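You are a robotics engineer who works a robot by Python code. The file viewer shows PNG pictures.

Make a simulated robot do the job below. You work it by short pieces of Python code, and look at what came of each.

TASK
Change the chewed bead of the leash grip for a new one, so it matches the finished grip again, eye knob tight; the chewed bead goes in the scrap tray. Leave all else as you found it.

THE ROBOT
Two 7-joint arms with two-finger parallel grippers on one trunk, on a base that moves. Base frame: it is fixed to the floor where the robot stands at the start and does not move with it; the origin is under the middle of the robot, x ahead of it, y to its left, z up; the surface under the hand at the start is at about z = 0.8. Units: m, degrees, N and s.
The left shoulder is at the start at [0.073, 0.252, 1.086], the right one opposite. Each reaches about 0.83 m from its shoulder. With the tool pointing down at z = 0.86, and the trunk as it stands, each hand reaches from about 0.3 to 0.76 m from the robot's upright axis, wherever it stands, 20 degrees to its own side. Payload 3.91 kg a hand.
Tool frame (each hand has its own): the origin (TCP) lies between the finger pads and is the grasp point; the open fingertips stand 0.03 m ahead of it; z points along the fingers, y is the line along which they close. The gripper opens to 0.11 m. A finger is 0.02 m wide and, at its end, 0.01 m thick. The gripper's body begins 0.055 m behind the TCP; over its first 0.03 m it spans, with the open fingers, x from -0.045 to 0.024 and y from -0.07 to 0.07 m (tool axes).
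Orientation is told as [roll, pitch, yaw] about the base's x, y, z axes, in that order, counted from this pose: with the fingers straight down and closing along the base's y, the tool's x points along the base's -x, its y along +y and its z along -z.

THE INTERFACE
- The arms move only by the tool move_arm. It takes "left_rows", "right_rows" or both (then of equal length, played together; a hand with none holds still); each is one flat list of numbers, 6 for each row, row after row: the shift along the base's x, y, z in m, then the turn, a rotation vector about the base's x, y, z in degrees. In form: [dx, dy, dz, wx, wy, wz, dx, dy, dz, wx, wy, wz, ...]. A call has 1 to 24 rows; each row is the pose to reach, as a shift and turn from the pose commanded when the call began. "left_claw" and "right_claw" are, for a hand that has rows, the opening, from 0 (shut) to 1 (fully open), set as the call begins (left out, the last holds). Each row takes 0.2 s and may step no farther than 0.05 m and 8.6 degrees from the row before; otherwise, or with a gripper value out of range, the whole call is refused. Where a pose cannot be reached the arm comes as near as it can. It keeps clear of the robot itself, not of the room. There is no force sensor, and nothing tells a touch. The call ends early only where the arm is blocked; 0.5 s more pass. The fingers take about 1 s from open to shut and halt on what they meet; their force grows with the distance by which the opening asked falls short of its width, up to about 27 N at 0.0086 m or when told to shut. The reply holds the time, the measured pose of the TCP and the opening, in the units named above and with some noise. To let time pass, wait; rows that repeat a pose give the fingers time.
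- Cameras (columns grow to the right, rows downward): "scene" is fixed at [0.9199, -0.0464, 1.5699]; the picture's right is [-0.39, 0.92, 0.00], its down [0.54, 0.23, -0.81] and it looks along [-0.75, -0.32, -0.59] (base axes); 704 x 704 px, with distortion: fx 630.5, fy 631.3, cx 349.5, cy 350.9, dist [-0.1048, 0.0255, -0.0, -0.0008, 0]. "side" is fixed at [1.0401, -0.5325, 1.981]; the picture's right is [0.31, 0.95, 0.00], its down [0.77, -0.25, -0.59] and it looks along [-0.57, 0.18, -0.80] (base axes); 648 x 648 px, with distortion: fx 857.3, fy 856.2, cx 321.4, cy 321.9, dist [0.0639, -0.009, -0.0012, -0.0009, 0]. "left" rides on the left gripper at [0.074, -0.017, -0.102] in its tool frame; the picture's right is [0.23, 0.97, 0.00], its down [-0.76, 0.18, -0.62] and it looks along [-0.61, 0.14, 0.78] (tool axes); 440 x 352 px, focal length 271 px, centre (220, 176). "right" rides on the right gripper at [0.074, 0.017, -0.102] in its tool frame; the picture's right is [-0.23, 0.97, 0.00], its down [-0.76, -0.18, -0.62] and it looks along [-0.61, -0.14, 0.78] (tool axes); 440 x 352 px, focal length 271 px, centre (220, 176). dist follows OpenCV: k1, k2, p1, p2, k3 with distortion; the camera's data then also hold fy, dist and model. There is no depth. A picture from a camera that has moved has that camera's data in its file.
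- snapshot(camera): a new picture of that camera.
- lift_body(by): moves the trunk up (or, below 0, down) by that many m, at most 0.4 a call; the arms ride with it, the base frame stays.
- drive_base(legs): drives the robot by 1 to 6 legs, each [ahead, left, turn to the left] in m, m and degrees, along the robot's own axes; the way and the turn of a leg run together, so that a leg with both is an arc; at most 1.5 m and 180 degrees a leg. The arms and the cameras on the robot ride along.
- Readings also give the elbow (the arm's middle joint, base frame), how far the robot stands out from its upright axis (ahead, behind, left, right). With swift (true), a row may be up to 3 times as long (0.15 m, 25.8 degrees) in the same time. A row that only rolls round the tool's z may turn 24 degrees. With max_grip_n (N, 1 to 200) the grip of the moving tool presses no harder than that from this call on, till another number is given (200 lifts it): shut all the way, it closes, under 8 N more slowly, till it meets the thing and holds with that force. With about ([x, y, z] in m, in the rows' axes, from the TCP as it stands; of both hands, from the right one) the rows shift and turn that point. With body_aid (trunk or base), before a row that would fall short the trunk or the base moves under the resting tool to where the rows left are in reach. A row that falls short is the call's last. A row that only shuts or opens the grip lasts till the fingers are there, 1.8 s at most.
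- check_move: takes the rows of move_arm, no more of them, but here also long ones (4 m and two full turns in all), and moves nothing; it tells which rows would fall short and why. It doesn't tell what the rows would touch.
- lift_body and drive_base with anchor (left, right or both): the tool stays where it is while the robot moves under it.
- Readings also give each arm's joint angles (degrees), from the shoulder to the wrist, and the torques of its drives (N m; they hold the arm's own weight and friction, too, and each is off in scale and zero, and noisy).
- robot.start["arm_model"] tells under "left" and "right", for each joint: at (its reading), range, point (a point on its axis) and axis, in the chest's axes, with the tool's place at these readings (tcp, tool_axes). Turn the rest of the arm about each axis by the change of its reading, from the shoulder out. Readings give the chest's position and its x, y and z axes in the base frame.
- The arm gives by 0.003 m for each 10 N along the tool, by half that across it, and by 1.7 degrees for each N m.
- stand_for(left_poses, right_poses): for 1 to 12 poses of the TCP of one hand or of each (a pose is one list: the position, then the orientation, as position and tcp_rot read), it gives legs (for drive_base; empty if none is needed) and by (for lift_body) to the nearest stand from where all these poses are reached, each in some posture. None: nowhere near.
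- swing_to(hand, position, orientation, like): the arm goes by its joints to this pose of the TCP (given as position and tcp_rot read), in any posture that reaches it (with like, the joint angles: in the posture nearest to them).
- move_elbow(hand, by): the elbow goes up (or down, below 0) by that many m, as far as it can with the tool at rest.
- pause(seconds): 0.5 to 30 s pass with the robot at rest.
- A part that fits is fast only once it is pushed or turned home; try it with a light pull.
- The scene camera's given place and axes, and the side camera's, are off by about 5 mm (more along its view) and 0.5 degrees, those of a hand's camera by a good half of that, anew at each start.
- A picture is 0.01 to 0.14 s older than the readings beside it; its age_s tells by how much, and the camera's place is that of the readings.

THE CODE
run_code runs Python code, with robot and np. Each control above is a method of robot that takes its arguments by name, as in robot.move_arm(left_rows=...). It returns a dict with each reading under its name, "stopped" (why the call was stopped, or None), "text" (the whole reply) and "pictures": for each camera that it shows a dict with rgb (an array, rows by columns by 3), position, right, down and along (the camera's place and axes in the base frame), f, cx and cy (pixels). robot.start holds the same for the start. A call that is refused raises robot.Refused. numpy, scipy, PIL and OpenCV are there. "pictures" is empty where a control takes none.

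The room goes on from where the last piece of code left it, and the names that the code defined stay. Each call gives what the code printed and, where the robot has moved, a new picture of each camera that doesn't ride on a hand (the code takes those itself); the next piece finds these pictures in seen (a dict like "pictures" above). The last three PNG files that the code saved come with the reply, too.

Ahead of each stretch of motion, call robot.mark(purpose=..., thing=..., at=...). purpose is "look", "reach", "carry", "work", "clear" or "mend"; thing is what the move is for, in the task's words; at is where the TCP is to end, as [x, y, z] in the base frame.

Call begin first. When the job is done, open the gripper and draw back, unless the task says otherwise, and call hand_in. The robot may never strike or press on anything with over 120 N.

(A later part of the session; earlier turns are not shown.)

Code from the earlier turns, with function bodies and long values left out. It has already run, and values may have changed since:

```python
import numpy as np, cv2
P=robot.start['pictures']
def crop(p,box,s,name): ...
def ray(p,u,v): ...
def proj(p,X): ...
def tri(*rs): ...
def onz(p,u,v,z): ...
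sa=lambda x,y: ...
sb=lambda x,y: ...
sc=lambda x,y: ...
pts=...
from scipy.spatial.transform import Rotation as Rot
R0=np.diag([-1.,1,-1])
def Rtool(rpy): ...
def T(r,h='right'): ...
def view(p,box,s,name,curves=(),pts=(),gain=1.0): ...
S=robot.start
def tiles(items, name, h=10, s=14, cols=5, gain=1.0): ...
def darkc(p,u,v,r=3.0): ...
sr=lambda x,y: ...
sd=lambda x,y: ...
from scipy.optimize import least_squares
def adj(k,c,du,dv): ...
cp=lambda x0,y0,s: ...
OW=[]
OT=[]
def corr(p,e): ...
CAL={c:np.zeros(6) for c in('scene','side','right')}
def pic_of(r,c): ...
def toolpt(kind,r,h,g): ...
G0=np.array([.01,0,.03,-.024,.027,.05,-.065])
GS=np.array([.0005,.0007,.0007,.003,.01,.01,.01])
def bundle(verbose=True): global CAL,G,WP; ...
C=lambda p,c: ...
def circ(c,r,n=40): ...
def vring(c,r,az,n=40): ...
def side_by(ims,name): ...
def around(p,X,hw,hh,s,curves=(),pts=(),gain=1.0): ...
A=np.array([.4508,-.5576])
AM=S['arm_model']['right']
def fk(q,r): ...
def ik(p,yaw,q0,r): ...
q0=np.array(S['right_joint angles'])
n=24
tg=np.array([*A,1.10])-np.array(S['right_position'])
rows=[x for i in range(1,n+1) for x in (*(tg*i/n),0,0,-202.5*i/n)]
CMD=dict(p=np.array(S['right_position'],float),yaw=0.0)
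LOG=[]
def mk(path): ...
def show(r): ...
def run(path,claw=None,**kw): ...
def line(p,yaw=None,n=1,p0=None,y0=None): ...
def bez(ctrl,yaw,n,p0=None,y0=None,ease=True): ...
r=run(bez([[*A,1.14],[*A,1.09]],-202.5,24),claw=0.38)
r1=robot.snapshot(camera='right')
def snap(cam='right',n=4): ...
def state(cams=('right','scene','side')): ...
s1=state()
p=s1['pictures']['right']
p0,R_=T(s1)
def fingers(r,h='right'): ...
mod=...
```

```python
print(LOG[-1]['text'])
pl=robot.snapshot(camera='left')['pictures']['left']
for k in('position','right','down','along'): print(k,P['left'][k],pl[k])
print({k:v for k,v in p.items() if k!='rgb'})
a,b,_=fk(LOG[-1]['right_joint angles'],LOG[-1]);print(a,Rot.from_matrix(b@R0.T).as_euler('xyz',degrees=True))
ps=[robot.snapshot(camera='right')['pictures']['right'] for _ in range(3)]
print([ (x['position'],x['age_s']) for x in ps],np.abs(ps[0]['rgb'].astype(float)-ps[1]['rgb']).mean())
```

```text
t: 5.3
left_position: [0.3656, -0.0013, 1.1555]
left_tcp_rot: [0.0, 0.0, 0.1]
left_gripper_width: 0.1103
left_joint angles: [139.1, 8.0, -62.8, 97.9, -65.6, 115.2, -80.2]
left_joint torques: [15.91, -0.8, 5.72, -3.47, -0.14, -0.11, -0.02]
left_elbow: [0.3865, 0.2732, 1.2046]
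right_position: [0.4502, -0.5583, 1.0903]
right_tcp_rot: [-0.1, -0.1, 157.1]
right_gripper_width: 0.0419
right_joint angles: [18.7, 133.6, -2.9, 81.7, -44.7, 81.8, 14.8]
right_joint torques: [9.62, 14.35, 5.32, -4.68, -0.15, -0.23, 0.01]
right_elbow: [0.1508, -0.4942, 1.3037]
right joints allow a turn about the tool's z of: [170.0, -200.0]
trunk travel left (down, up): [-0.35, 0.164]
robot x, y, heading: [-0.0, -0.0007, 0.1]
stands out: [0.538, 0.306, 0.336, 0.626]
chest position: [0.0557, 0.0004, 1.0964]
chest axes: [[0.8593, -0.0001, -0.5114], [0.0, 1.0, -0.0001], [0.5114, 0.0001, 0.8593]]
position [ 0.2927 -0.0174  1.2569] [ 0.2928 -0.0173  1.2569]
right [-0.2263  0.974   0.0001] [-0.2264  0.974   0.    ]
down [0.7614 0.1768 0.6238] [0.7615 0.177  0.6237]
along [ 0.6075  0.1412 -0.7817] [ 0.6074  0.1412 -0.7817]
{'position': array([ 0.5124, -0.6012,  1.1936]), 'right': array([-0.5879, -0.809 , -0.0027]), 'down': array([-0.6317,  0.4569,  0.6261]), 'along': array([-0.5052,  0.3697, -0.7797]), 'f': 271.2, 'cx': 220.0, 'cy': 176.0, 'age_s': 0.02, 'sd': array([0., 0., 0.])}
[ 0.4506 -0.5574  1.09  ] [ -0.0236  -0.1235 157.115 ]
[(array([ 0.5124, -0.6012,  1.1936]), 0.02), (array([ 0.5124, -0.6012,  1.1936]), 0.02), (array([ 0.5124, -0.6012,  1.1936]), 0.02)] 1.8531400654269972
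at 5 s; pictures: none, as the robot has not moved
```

```python
MC=np.array([[-0.2264,0.974,0.0],[-0.7617,-0.177,-0.6232],[-0.607,-0.1411,0.782]]).T
U_,_,V_=np.linalg.svd(MC);MC=U_@V_;PC=np.array([.074,.017,-.102])
VW={}
def addview(name,r,cmdp=None,cmdy=None):
    cmdp=CMD['p'].copy() if cmdp is None else cmdp;cmdy=CMD['yaw'] if cmdy is None else cmdy
    p,R=T(r);a,b,_=fk(r['right_joint angles'],r)
    Rm=Rot.from_matrix(np.array([R,b])).mean().as_matrix()
    VW[name]=dict(r=r,p=(p+a+cmdp)/3,R=Rm,e=np.zeros(6),cmd=cmdp,cy=cmdy,w=r['right_gripper_width'],pics=r['pictures'])
    print(name,'read-cmd',(p-cmdp)*1000,'fk-cmd',(a-cmdp)*1000)
def vpose(v,e=None):
    e=v['e'] if e is None else e
    return v['p']+e[:3],Rot.from_rotvec(e[3:]).as_matrix()@v['R']
def handcam(p,R,e):
    M=R@MC
    return corr(dict(position=p+R@PC,right=M[:,0],down=M[:,1],along=M[:,2],f=271.2,cx=220.,cy=176.),e)
def cam(vn,c='right'):
    v=VW[vn]
    if c!='right': return corr(v['pics'][c],CAL[c])
    q=handcam(*vpose(v),CAL['right']);q['rgb']=v['pics']['right']['rgb'];return q
def vfing(vn):
    v=VW[vn];p,R=vpose(v);w=v['w']/2+G[1];a=G[0];z=G[2]
    return [p+np.array([[-a,s*w,-.03],[-a,s*w,z],[a,s*w,z],[a,s*w,-.03]])@R.T for s in(-1,1)]
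addview('s0',S,np.array(S['right_position']),0.);addview('s1',s1)
OW=[(n,c,'s0',uv,s) for n,c,_,uv,s in OW];OT=[(k,h,c,'s0',uv,s) for k,h,c,_,uv,s in OT]
def bundle(verbose=True):
    global CAL,WP,G
    names=sorted({o[0] for o in OW});vn=list(VW)
    X0=[WP[n] if n in WP else tri(*[ray(cam(o[2],o[1]),*o[3]) for o in OW if o[0]==n])[0] for n in names]
    x0=np.r_[CAL['scene'],CAL['side'],CAL['right'],G,np.ravel([VW[v]['e'] for v in vn]),np.zeros(3),np.ravel(X0)];k0=25+6*len(vn)
    groups={}
    for o in OW: groups.setdefault((o[1],o[2] if o[1]=='right' else 's0'),[]).append(('w',o))
    for o in OT: groups.setdefault((o[2],o[3] if o[2]=='right' else 's0'),[]).append(('t',o))
    order=[(t,o) for g in groups.values() for t,o in g]
    pl,Rl=T(S,'left')
    def res(x):
        e=dict(scene=x[:6],side=x[6:12],right=x[12:18]);g=x[18:25];E=dict(zip(vn,x[25:k0].reshape(-1,6)));X=dict(zip(names,x[k0+3:].reshape(-1,3)))
        ps={v:vpose(VW[v],E[v]) for v in vn};r=[]
        for (c,v),obs in groups.items():
            cm=handcam(*ps[v],e[c]) if c=='right' else corr(P[c],e[c]);Xs=[]
            for t,o in obs:
                if t=='w':Xs.append(X[o[0]])
                else:
                    kind=o[0];(p,R),w=(ps[o[3]],VW[o[3]]['w']) if o[1]=='right' else ((pl+x[k0:k0+3],Rl),.110)
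                    l=[kind[1]*g[0],kind[2]*(w/2+g[1]),g[2]] if kind[0]=='f' else [g[3],np.sign(kind[1])*g[3+abs(kind[1])],g[6]]
                    Xs.append(p+R@np.array(l))
            r+=list(((proj(cm,Xs)-np.array([o[-2] for t,o in obs]))/np.array([o[-1] for t,o in obs])[:,None]).ravel())
        sg=np.array([.004,.004,.008,.007,.007,.007])
        r+=list(e['scene']/sg)+list(e['side']/sg)+list(e['right']/sg/.55)+list((g-G0)/GS)+list(x[k0:k0+3]/.0007)
        for v in vn:r+=list(E[v]/np.array([.0004]*3+[.002]*3))
        m=[X['mat%d'%i][2] for i in(1,2,3,4)];r+=list((m-np.mean(m))/.0003)
        m=[X['blk%d'%i][2] for i in(1,2,3,4)];r+=list((m-np.mean(m))/.0003)
        r+=[(X['hpink'][2]-X['hwood'][2])/.0003]
        return np.array(r)
    s=least_squares(res,x0,loss='soft_l1',f_scale=2,x_scale=0.001,max_nfev=25)
    x=s.x;CAL=dict(scene=x[:6],side=x[6:12],right=x[12:18]);G=x[18:25];WP=dict(zip(names,x[k0+3:].reshape(-1,3)))
    for v,e in zip(vn,x[25:k0].reshape(-1,6)):VW[v]['e']=e
    if verbose:
        for c in CAL: print(c,CAL[c][:3]*1000,np.degrees(CAL[c][3:]))
        print('G',G);print('rms',np.sqrt(np.mean(s.fun**2)))
        for (t,o),f in zip(order,s.fun[:2*len(order)].reshape(-1,2)):
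            if np.abs(f).max()>2.2:print(' out',o[:-2],f)
        for v in vn: print(v,'true-cmd',(vpose(VW[v])[0]-VW[v]['cmd'])*1000,Rot.from_matrix(vpose(VW[v])[1]@R0.T).as_euler('xyz',degrees=True))
        print({n:WP[n].round(4).tolist() for n in names})
p=s1['pictures']['right']
N={'hyellow':darkc(p,*sr(275,137)),'hgreen':darkc(p,*sr(380,288)),'hwood':darkc(p,*sr(318,374)),'hpink':darkc(p,*sr(442,374)),
'mat2':sr(278,468),'mat1':sr(561,409),'blk2':sr(554,70),'blk1':sr(716,24),'tab':sr(303,588),'blk2b':sr(569,45),'blk3':sr(653,422)}
F={('f',1,-1):sr(517,389),('f',-1,-1):sr(551,473),('f',1,1):sr(762,335)}
tiles([(str(k),p,*v) for k,v in {**N,**F}.items()],'a.png',h=9,s=14,gain=1.2)
```

```text
s0 read-cmd [0. 0. 0.] fk-cmd [-0.4972 -0.0384  0.2334]
s1 read-cmd [-0.6 -0.7  0.3] fk-cmd [-0.1502  0.168   0.0464]
at 5 s; pictures: a.png
```

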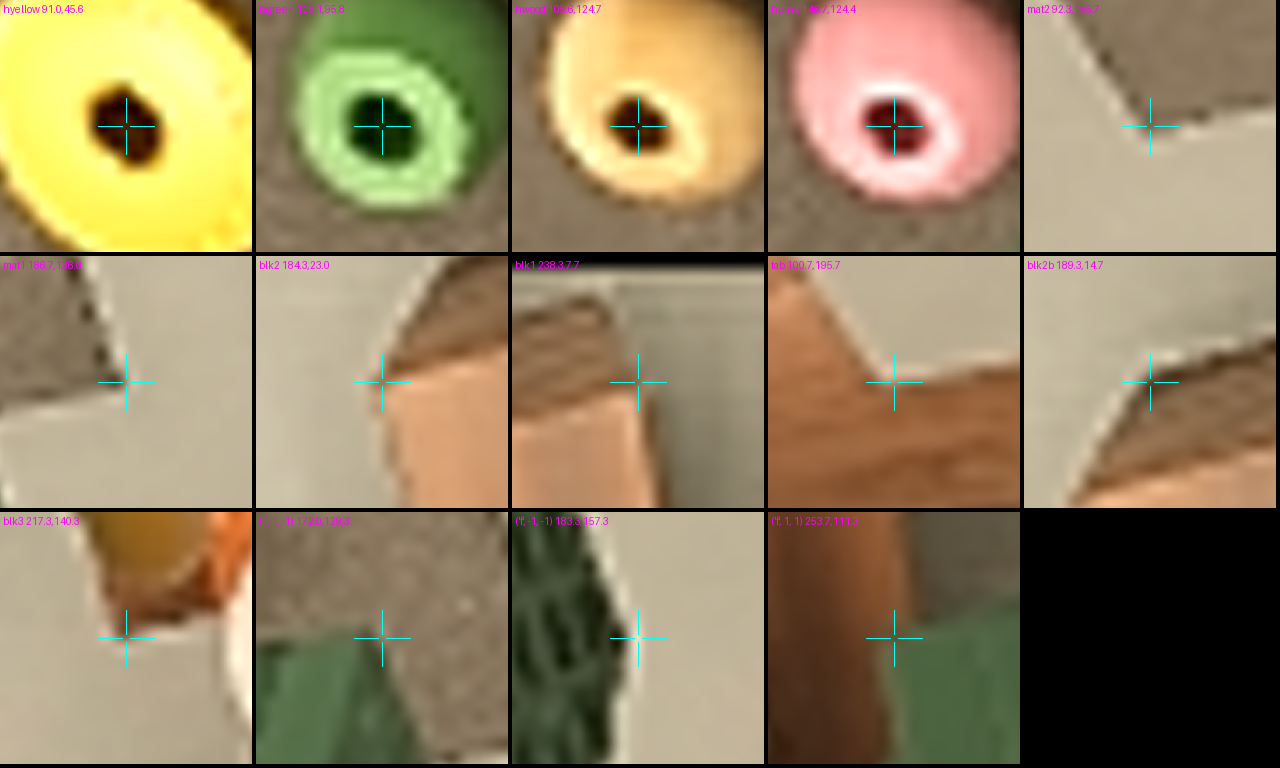

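```python
def addobs(vn,N,F={},d={},c='right'):
    for k,uv in {**N,**F}.items():
        du=d.get(k,(0,0));uv=(uv[0]+du[0]/14,uv[1]+du[1]/14)
        if k in N: OW.append((k,c,vn,uv,.2 if k[0]=='h' else .45))
        else: OT.append((k,'right',c,vn,uv,.5))
addobs('s1',N,F,{'mat2':(-6,6),'mat1':(-4,3),'blk2':(-9,0),'blk1':(0,3),'tab':(-13,4),'blk2b':(-3,-3),'blk3':(-6,0),('f',1,-1):(-10,-8),('f',-1,-1):(-10,5),('f',1,1):(-16,0)})
u,v=np.round(proj(C(s1['pictures']['scene'],'scene'),[*A,1.05])[0]);a=cp(u-34,v-45,9)
u,v=np.round(proj(C(s1['pictures']['side'],'side'),[*A,1.05])[0]);b=cp(u-34,v-45,9)
addobs('s1',{},{('f',1,1):a(170,312)},c='scene')
addobs('s1',{},{('f',1,1):b(738-616,418),('f',-1,1):b(768-616,297),('f',1,-1):b(1058-616,443)},c='side')
bundle()
def model(A,dz=0): return [vring([*A,1.0355+dz],.0115,-22.5),circ([*A,1.009+dz],.011),circ([*A,1.018+dz],.011),circ([*A,1.003],.0135),circ([*A,.992],.0135),circ([*A,.959],.0135)]
for k in('ringA','orangeA','blueA','whiteA','greenlowA'):
    a,b=pts[k];print(k,*tri(ray(cam('s0','scene'),*a),ray(cam('s0','side'),*b)))
around(cam('s1'),[*A,1.03],70,70,8,model(A)+vfing('s1')).save('b.png')
side_by([around(cam('s1',c),[*A,1.03],25,35,13,model(A)+vfing('s1')) for c in('scene','side')],'c.png')
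```

```text
scene [2.6913 7.0363 6.6166] [-0.2148  0.19   -0.2564]
side [ 1.7621 -1.0014  7.8858] [-0.2413  0.0006 -0.0707]
right [ 2.2789 -0.5985  2.8443] [0.0921 0.1368 0.0443]
G [ 0.0095  0.001   0.0297 -0.023   0.0251  0.0458 -0.0643]
rms 0.4506456731325104
s0 true-cmd [-0.0457 -0.0221  0.0742] [-0.0156 -0.0107  0.0037]
s1 true-cmd [-0.3095 -0.2269  0.1647] [ -0.0815  -0.0929 157.1284]
{'blk1': [0.4667, -0.5964, 0.86], 'blk2': [0.4893, -0.5413, 0.86], 'blk2b': [0.4889, -0.5415, 0.8005], 'blk3': [0.3515, -0.484, 0.86], 'blk3b': [0.3521, -0.484, 0.8019], 'blk4': [0.3292, -0.5384, 0.86], 'hgreen': [0.4668, -0.4136, 0.8291], 'hpink': [0.4178, -0.402, 0.824], 'hwood': [0.4534, -0.3521, 0.824], 'hyellow': [0.5368, -0.4199, 0.8139], 'mat1': [0.3592, -0.4272, 0.8031], 'mat2': [0.4247, -0.2709, 0.8031], 'mat3': [0.6363, -0.3592, 0.8031], 'mat4': [0.5707, -0.5154, 0.8031], 'tab': [0.3554, -0.2038, 0.8002]}
ringA [ 0.4501 -0.5569  1.0358] [0.0005819221384656735, 0.0005819221384657208]
orangeA [ 0.4506 -0.5578  1.0026] [0.00017595144507935552, 0.0001759514450794801]
blueA [ 0.4512 -0.558   0.959 ] [0.0004125442534896448, 0.00041254425348961665]
whiteA [ 0.4516 -0.5578  0.9183] [0.0005318772956897071, 0.0005318772956899949]
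greenlowA [ 0.4514 -0.5577  0.8698] [0.0005149933838109825, 0.0005149933838108843]
at 5 s; pictures: b.png, c.png
```

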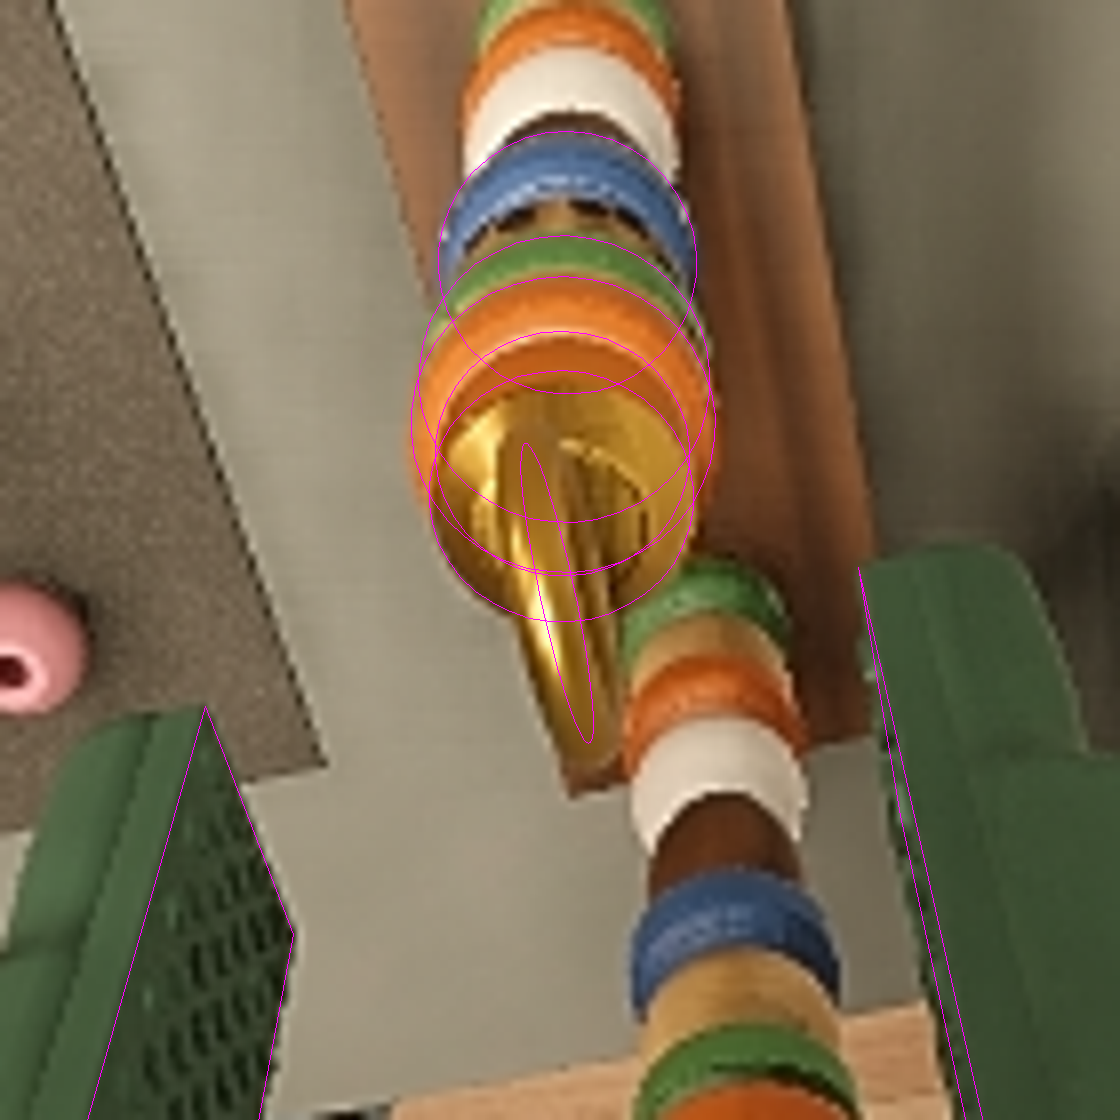

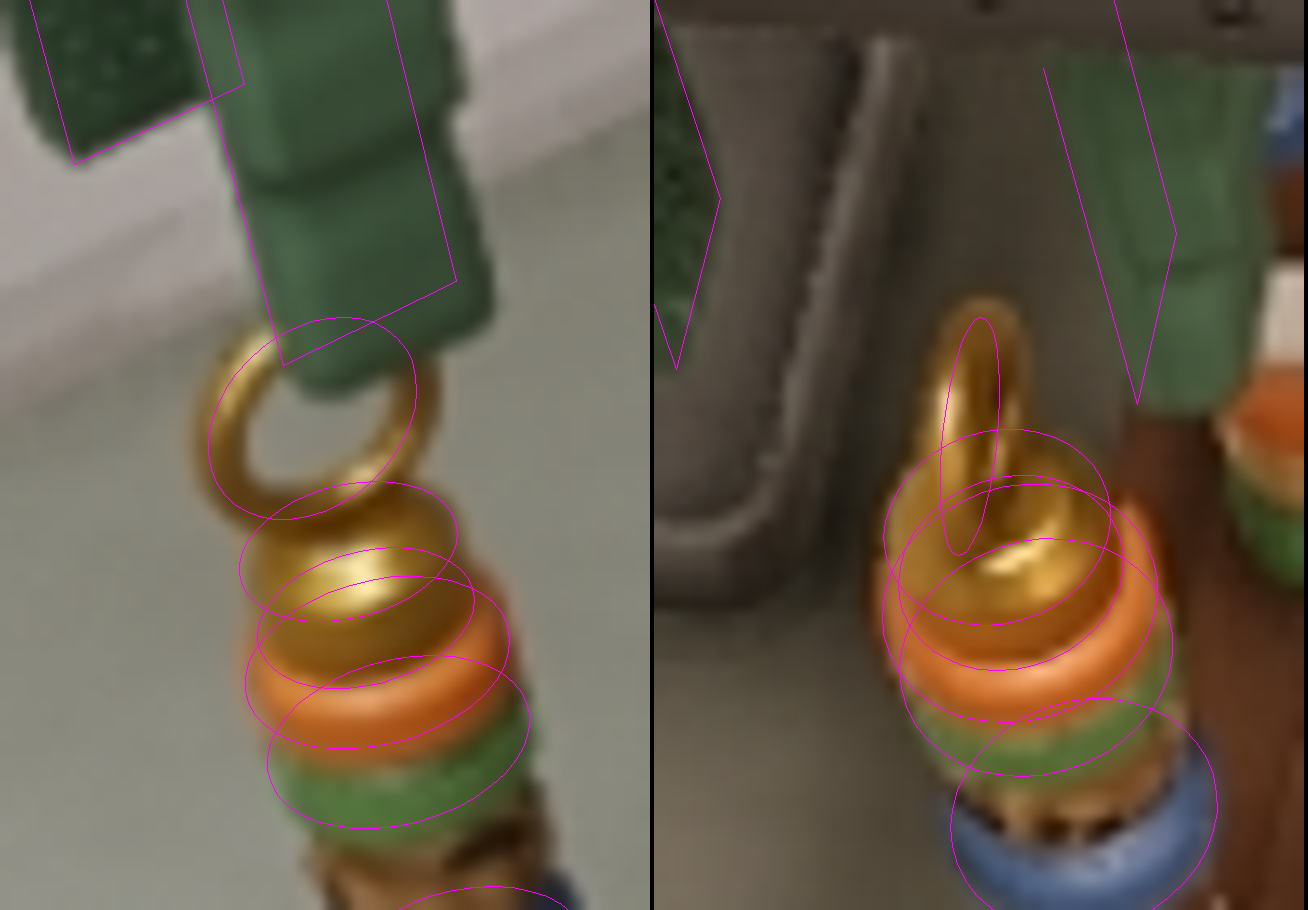

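```python
A=np.array([.4508,-.5574])
robot.mark(purpose='reach',thing='eye knob of the chewed grip',at=[*A,1.0555])
run(bez([[*A,1.0555]],-202.2,4))
run(line(CMD['p']),claw=0)
robot.mark(purpose='work',thing='eye knob: unscrew',at=[*A,1.0555])
r=run(line(CMD['p'],-182.2,4))
s2=state();addview('s2',s2)
blk=np.array([WP['blk%d'%i] for i in(1,2,3,4,1)])
view(cam('s2'),(0,0,440,352),3,'a.png',[blk]+vfing('s2'))
side_by([around(cam('s2',c),[*A,.94],60,90,5,[blk]+model(A)[3:]) for c in('scene','side')],'c.png')
```

```text
t 6.5 pos [0.4504, -0.5582, 1.0552] cmd [ 0.4508 -0.5574  1.0555] rot [0.0, -0.2, 157.8] -202.2 w 0.0419 stopped None
   q [17.9, 131.7, -4.2, 85.4, -46.6, 77.2, 15.8] tau [10.71, 13.68, 6.23, -4.91, -0.13, -0.17, 0.11] el [0.1515, -0.4999, 1.2942] chest [0.0557, 0.0002, 1.0964]
t 7.2 pos [0.4503, -0.5582, 1.0551] cmd [ 0.4508 -0.5574  1.0555] rot [0.0, -0.2, 157.8] -202.2 w 0.0046 stopped None
   q [17.9, 131.7, -4.2, 85.4, -46.7, 77.2, 15.8] tau [10.58, 14.35, 6.15, -4.81, -0.16, -0.06, 0.1] el [0.1498, -0.5009, 1.2942] chest [0.0556, 0.0003, 1.0964]
t 8.4 pos [0.4503, -0.5583, 1.0552] cmd [ 0.4508 -0.5574  1.0555] rot [0.0, -0.2, 177.8] -182.2 w 0.0045 stopped None
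   q [18.1, 128.7, -0.9, 85.4, -50.4, 79.6, -1.9] tau [10.09, 14.37, 7.11, -4.54, -0.31, -0.04, -0.01] el [0.1462, -0.511, 1.2837] chest [0.0557, 0.0003, 1.0964]
s2 read-cmd [-0.5 -0.9 -0.3] fk-cmd [-0.2149  0.2628 -0.1295]
at 8 s; pictures: scene, side, a.png, c.png
```

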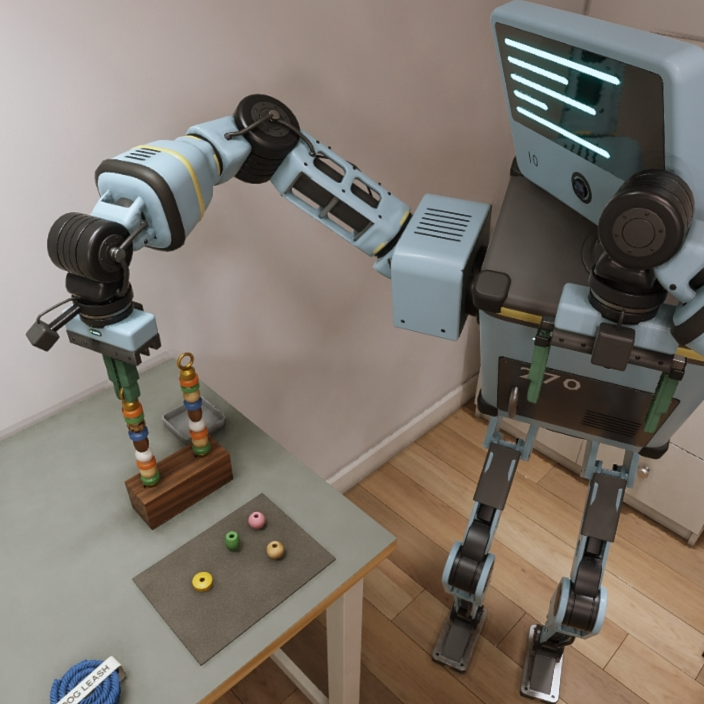

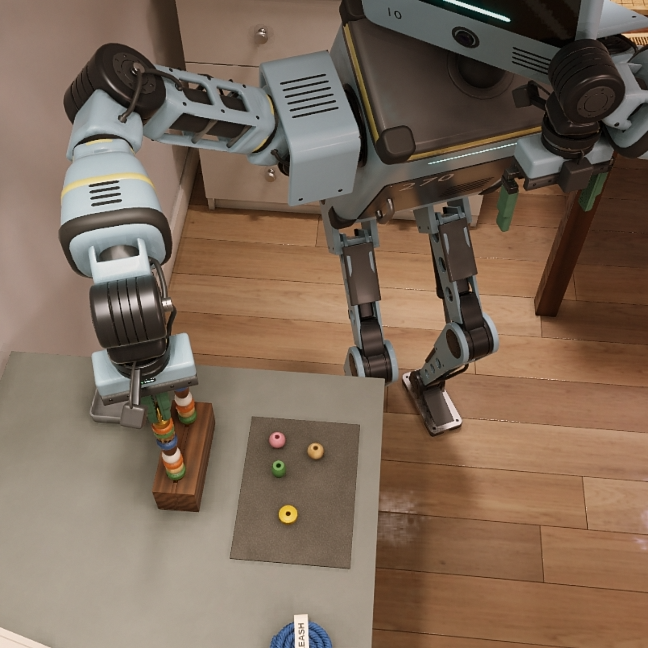

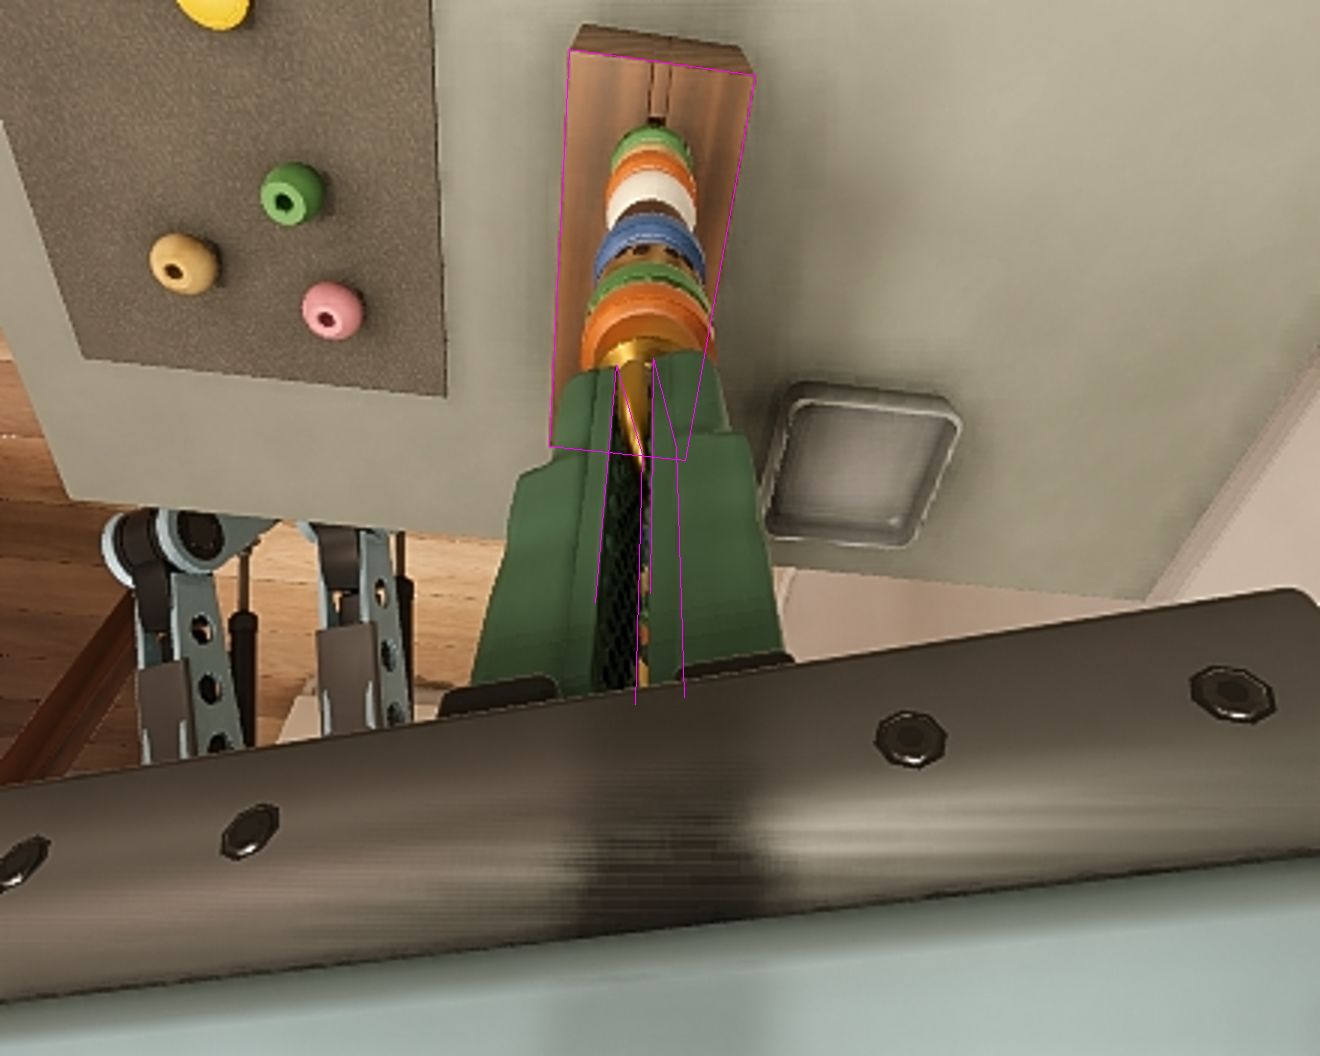

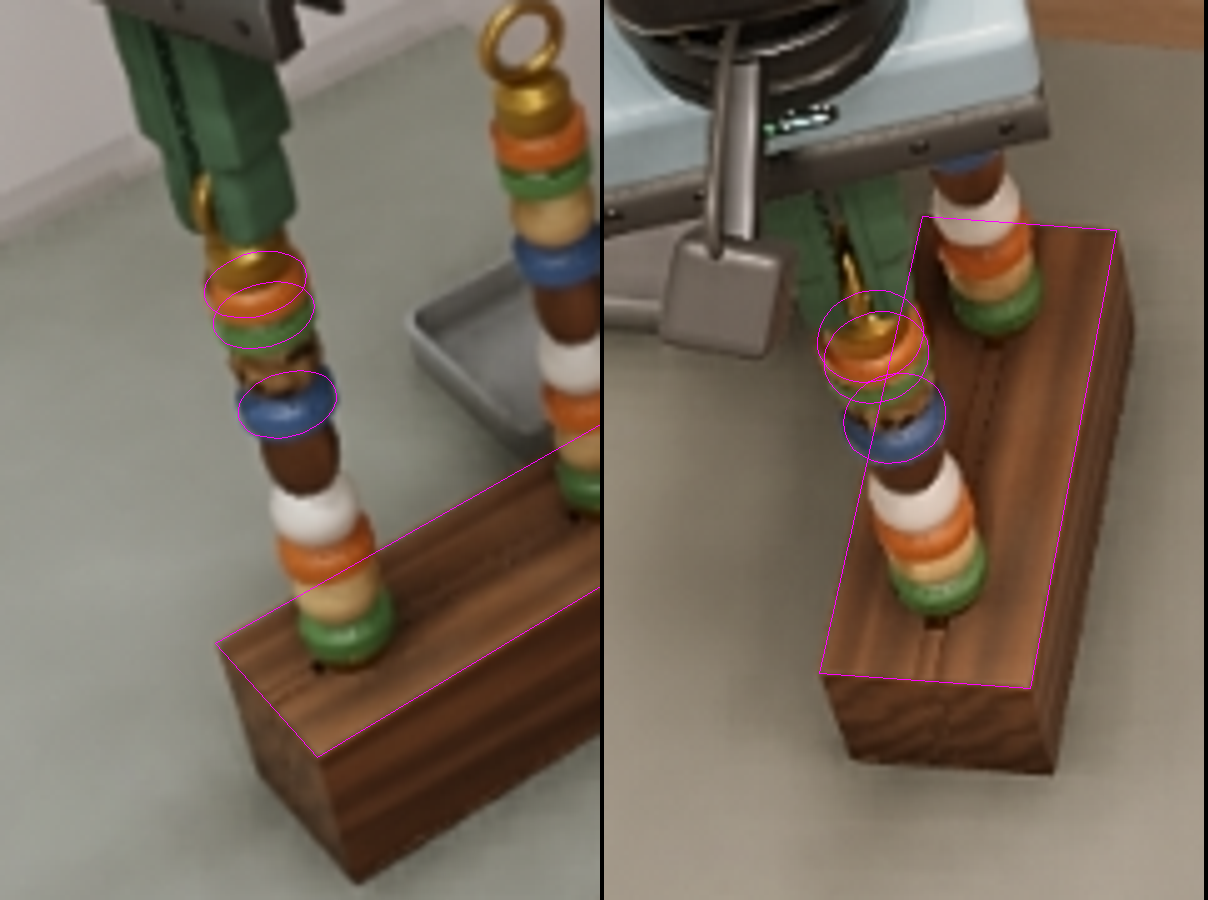

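```python
r=run(line(CMD['p'],-22.2,8))
s3=state();addview('s3',s3)
def knobview(vn,name,dz=0,yaw=None):
    v=VW[vn];m=[circ([*A,1.009+dz],.011),circ([*A,1.003],.0135),circ([*A,.959],.0135)]
    side_by([around(cam(vn,'scene'),[*A,1.01],18,32,13,m),around(cam(vn,'side'),[*A,1.01],18,32,13,m),around(cam(vn),[*A,1.0],35,52,8,m)],name)
knobview('s2','a.png');knobview('s3','b.png')
print(r['text'].split('right joints allow')[1][:50])
```

```text
t 10.3 pos [0.4503, -0.5584, 1.0556] cmd [ 0.4508 -0.5574  1.0555] rot [0.2, -0.3, -22.1] -22.19999999999999 w 0.0045 stopped None
   q [13.5, 113.9, 20.6, 85.6, -67.4, 93.2, -153.7] tau [9.52, 15.39, 7.87, -3.18, -0.13, -0.1, 0.05] el [0.143, -0.5525, 1.2167] chest [0.0556, 0.0003, 1.0964]
s3 read-cmd [-0.5 -1.   0.1] fk-cmd [-0.5211  0.2668  0.0236]
 a turn about the tool's z of: [350.0, -20.0]
trun
at 10 s; pictures: scene, side, a.png, b.png
```

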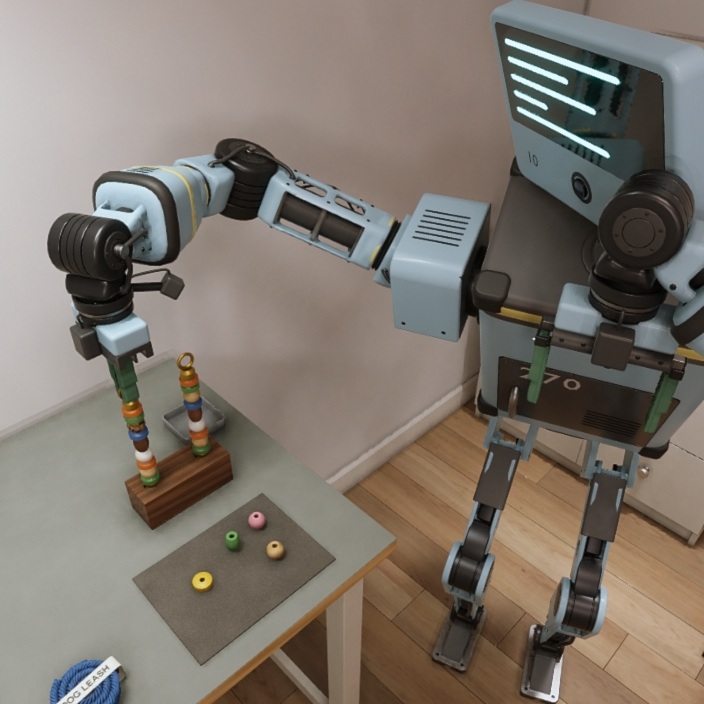

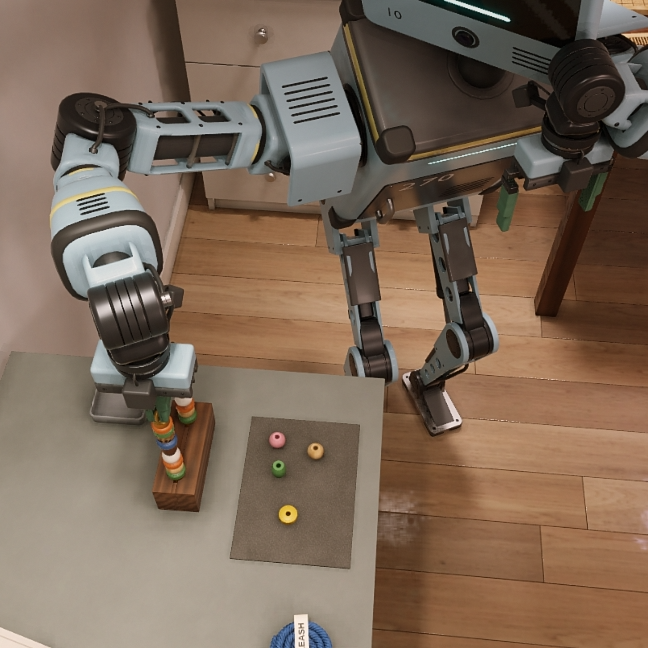

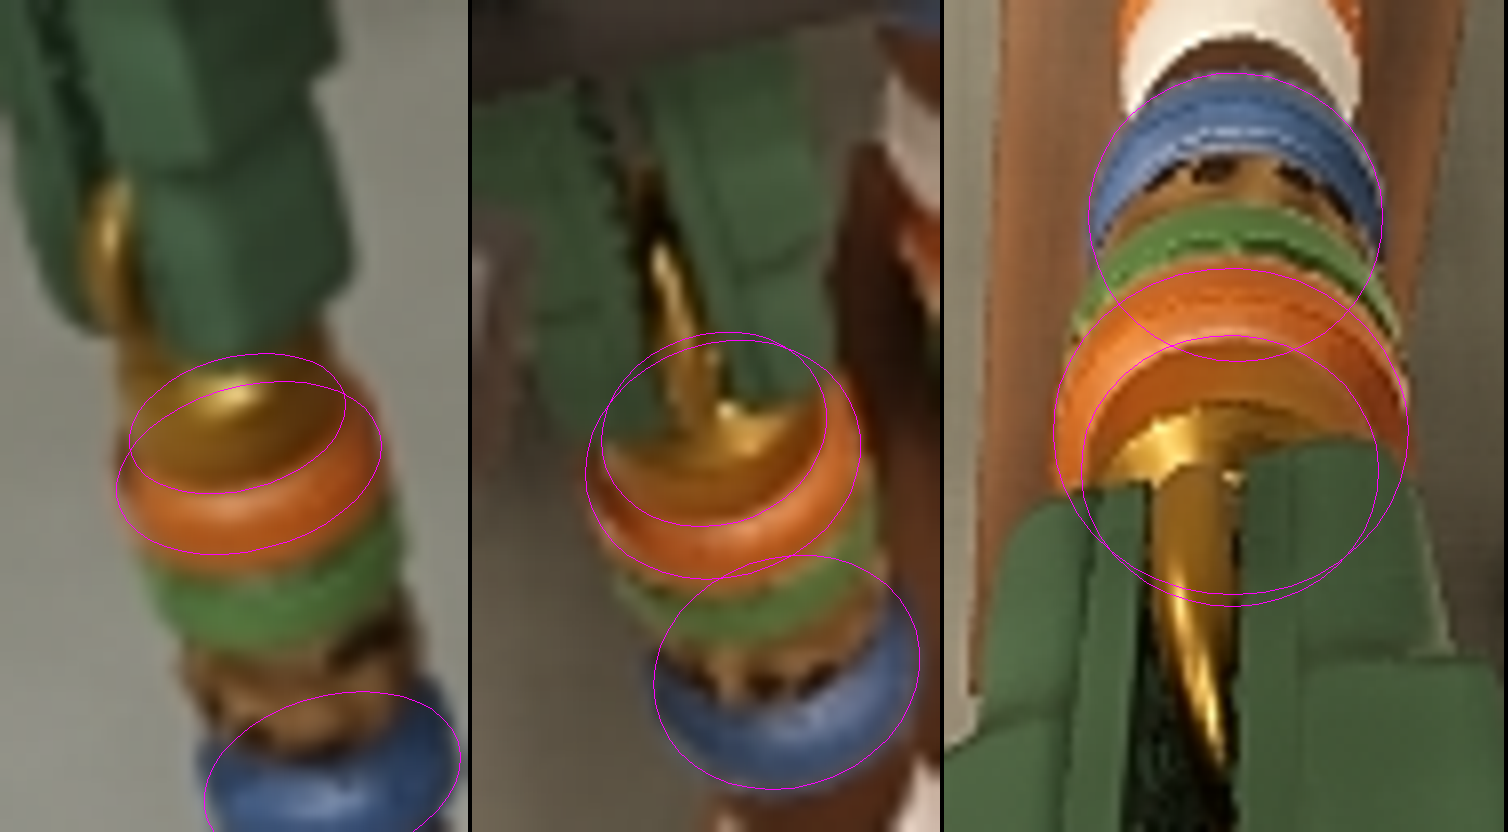

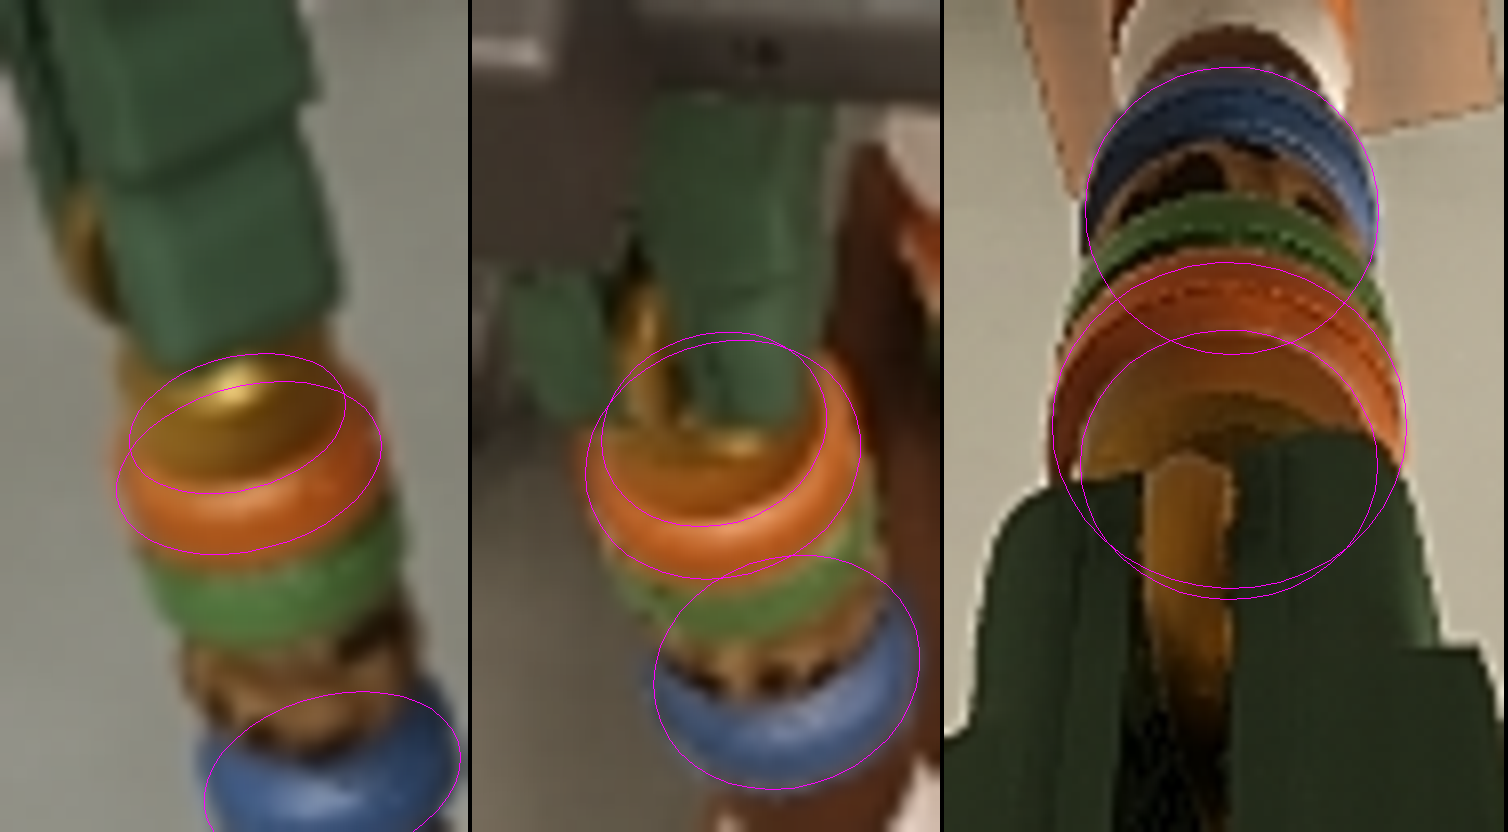

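```python
run(line(CMD['p']),claw=0.34)
r=run(line(CMD['p'],-202.2,8))
s4=state();addview('s4',s4)
def ringview(vn,name,dz=0,az=-22.5):
    m=[vring([*A,1.0358+dz],.0115,az),circ([*A,1.009+dz],.011),circ([*A,1.003],.0135),circ([*A,.959],.0135)]
    side_by([around(cam(vn,'scene'),[*A,1.015],18,32,13,m),around(cam(vn,'side'),[*A,1.015],18,32,13,m),around(cam(vn),[*A,1.015],35,52,8,m)],name)
ringview('s1','a.png');ringview('s4','b.png')
```

```text
t 11.1 pos [0.4503, -0.5584, 1.0555] cmd [ 0.4508 -0.5574  1.0555] rot [0.2, -0.3, -22.1] -22.19999999999999 w 0.0377 stopped None
   q [13.5, 113.9, 20.6, 85.6, -67.4, 93.2, -153.7] tau [10.08, 16.26, 8.0, -2.78, -0.19, -0.19, 0.03] el [0.143, -0.5525, 1.2167] chest [0.0556, 0.0003, 1.0964]
t 13.2 pos [0.4505, -0.5598, 1.0557] cmd [ 0.4508 -0.5574  1.0555] rot [0.0, 0.1, 157.7] -202.2 w 0.0377 stopped None
   q [18.0, 131.3, -3.9, 85.4, -47.2, 77.4, 16.1] tau [9.55, 14.5, 6.83, -4.88, -0.2, 0.0, 0.06] el [0.1502, -0.5007, 1.291] chest [0.0557, 0.0004, 1.0964]
s4 read-cmd [-0.3 -2.4  0.2] fk-cmd [-0.28   -0.1682 -0.0877]
at 13 s; pictures: scene, side, a.png, b.png
```

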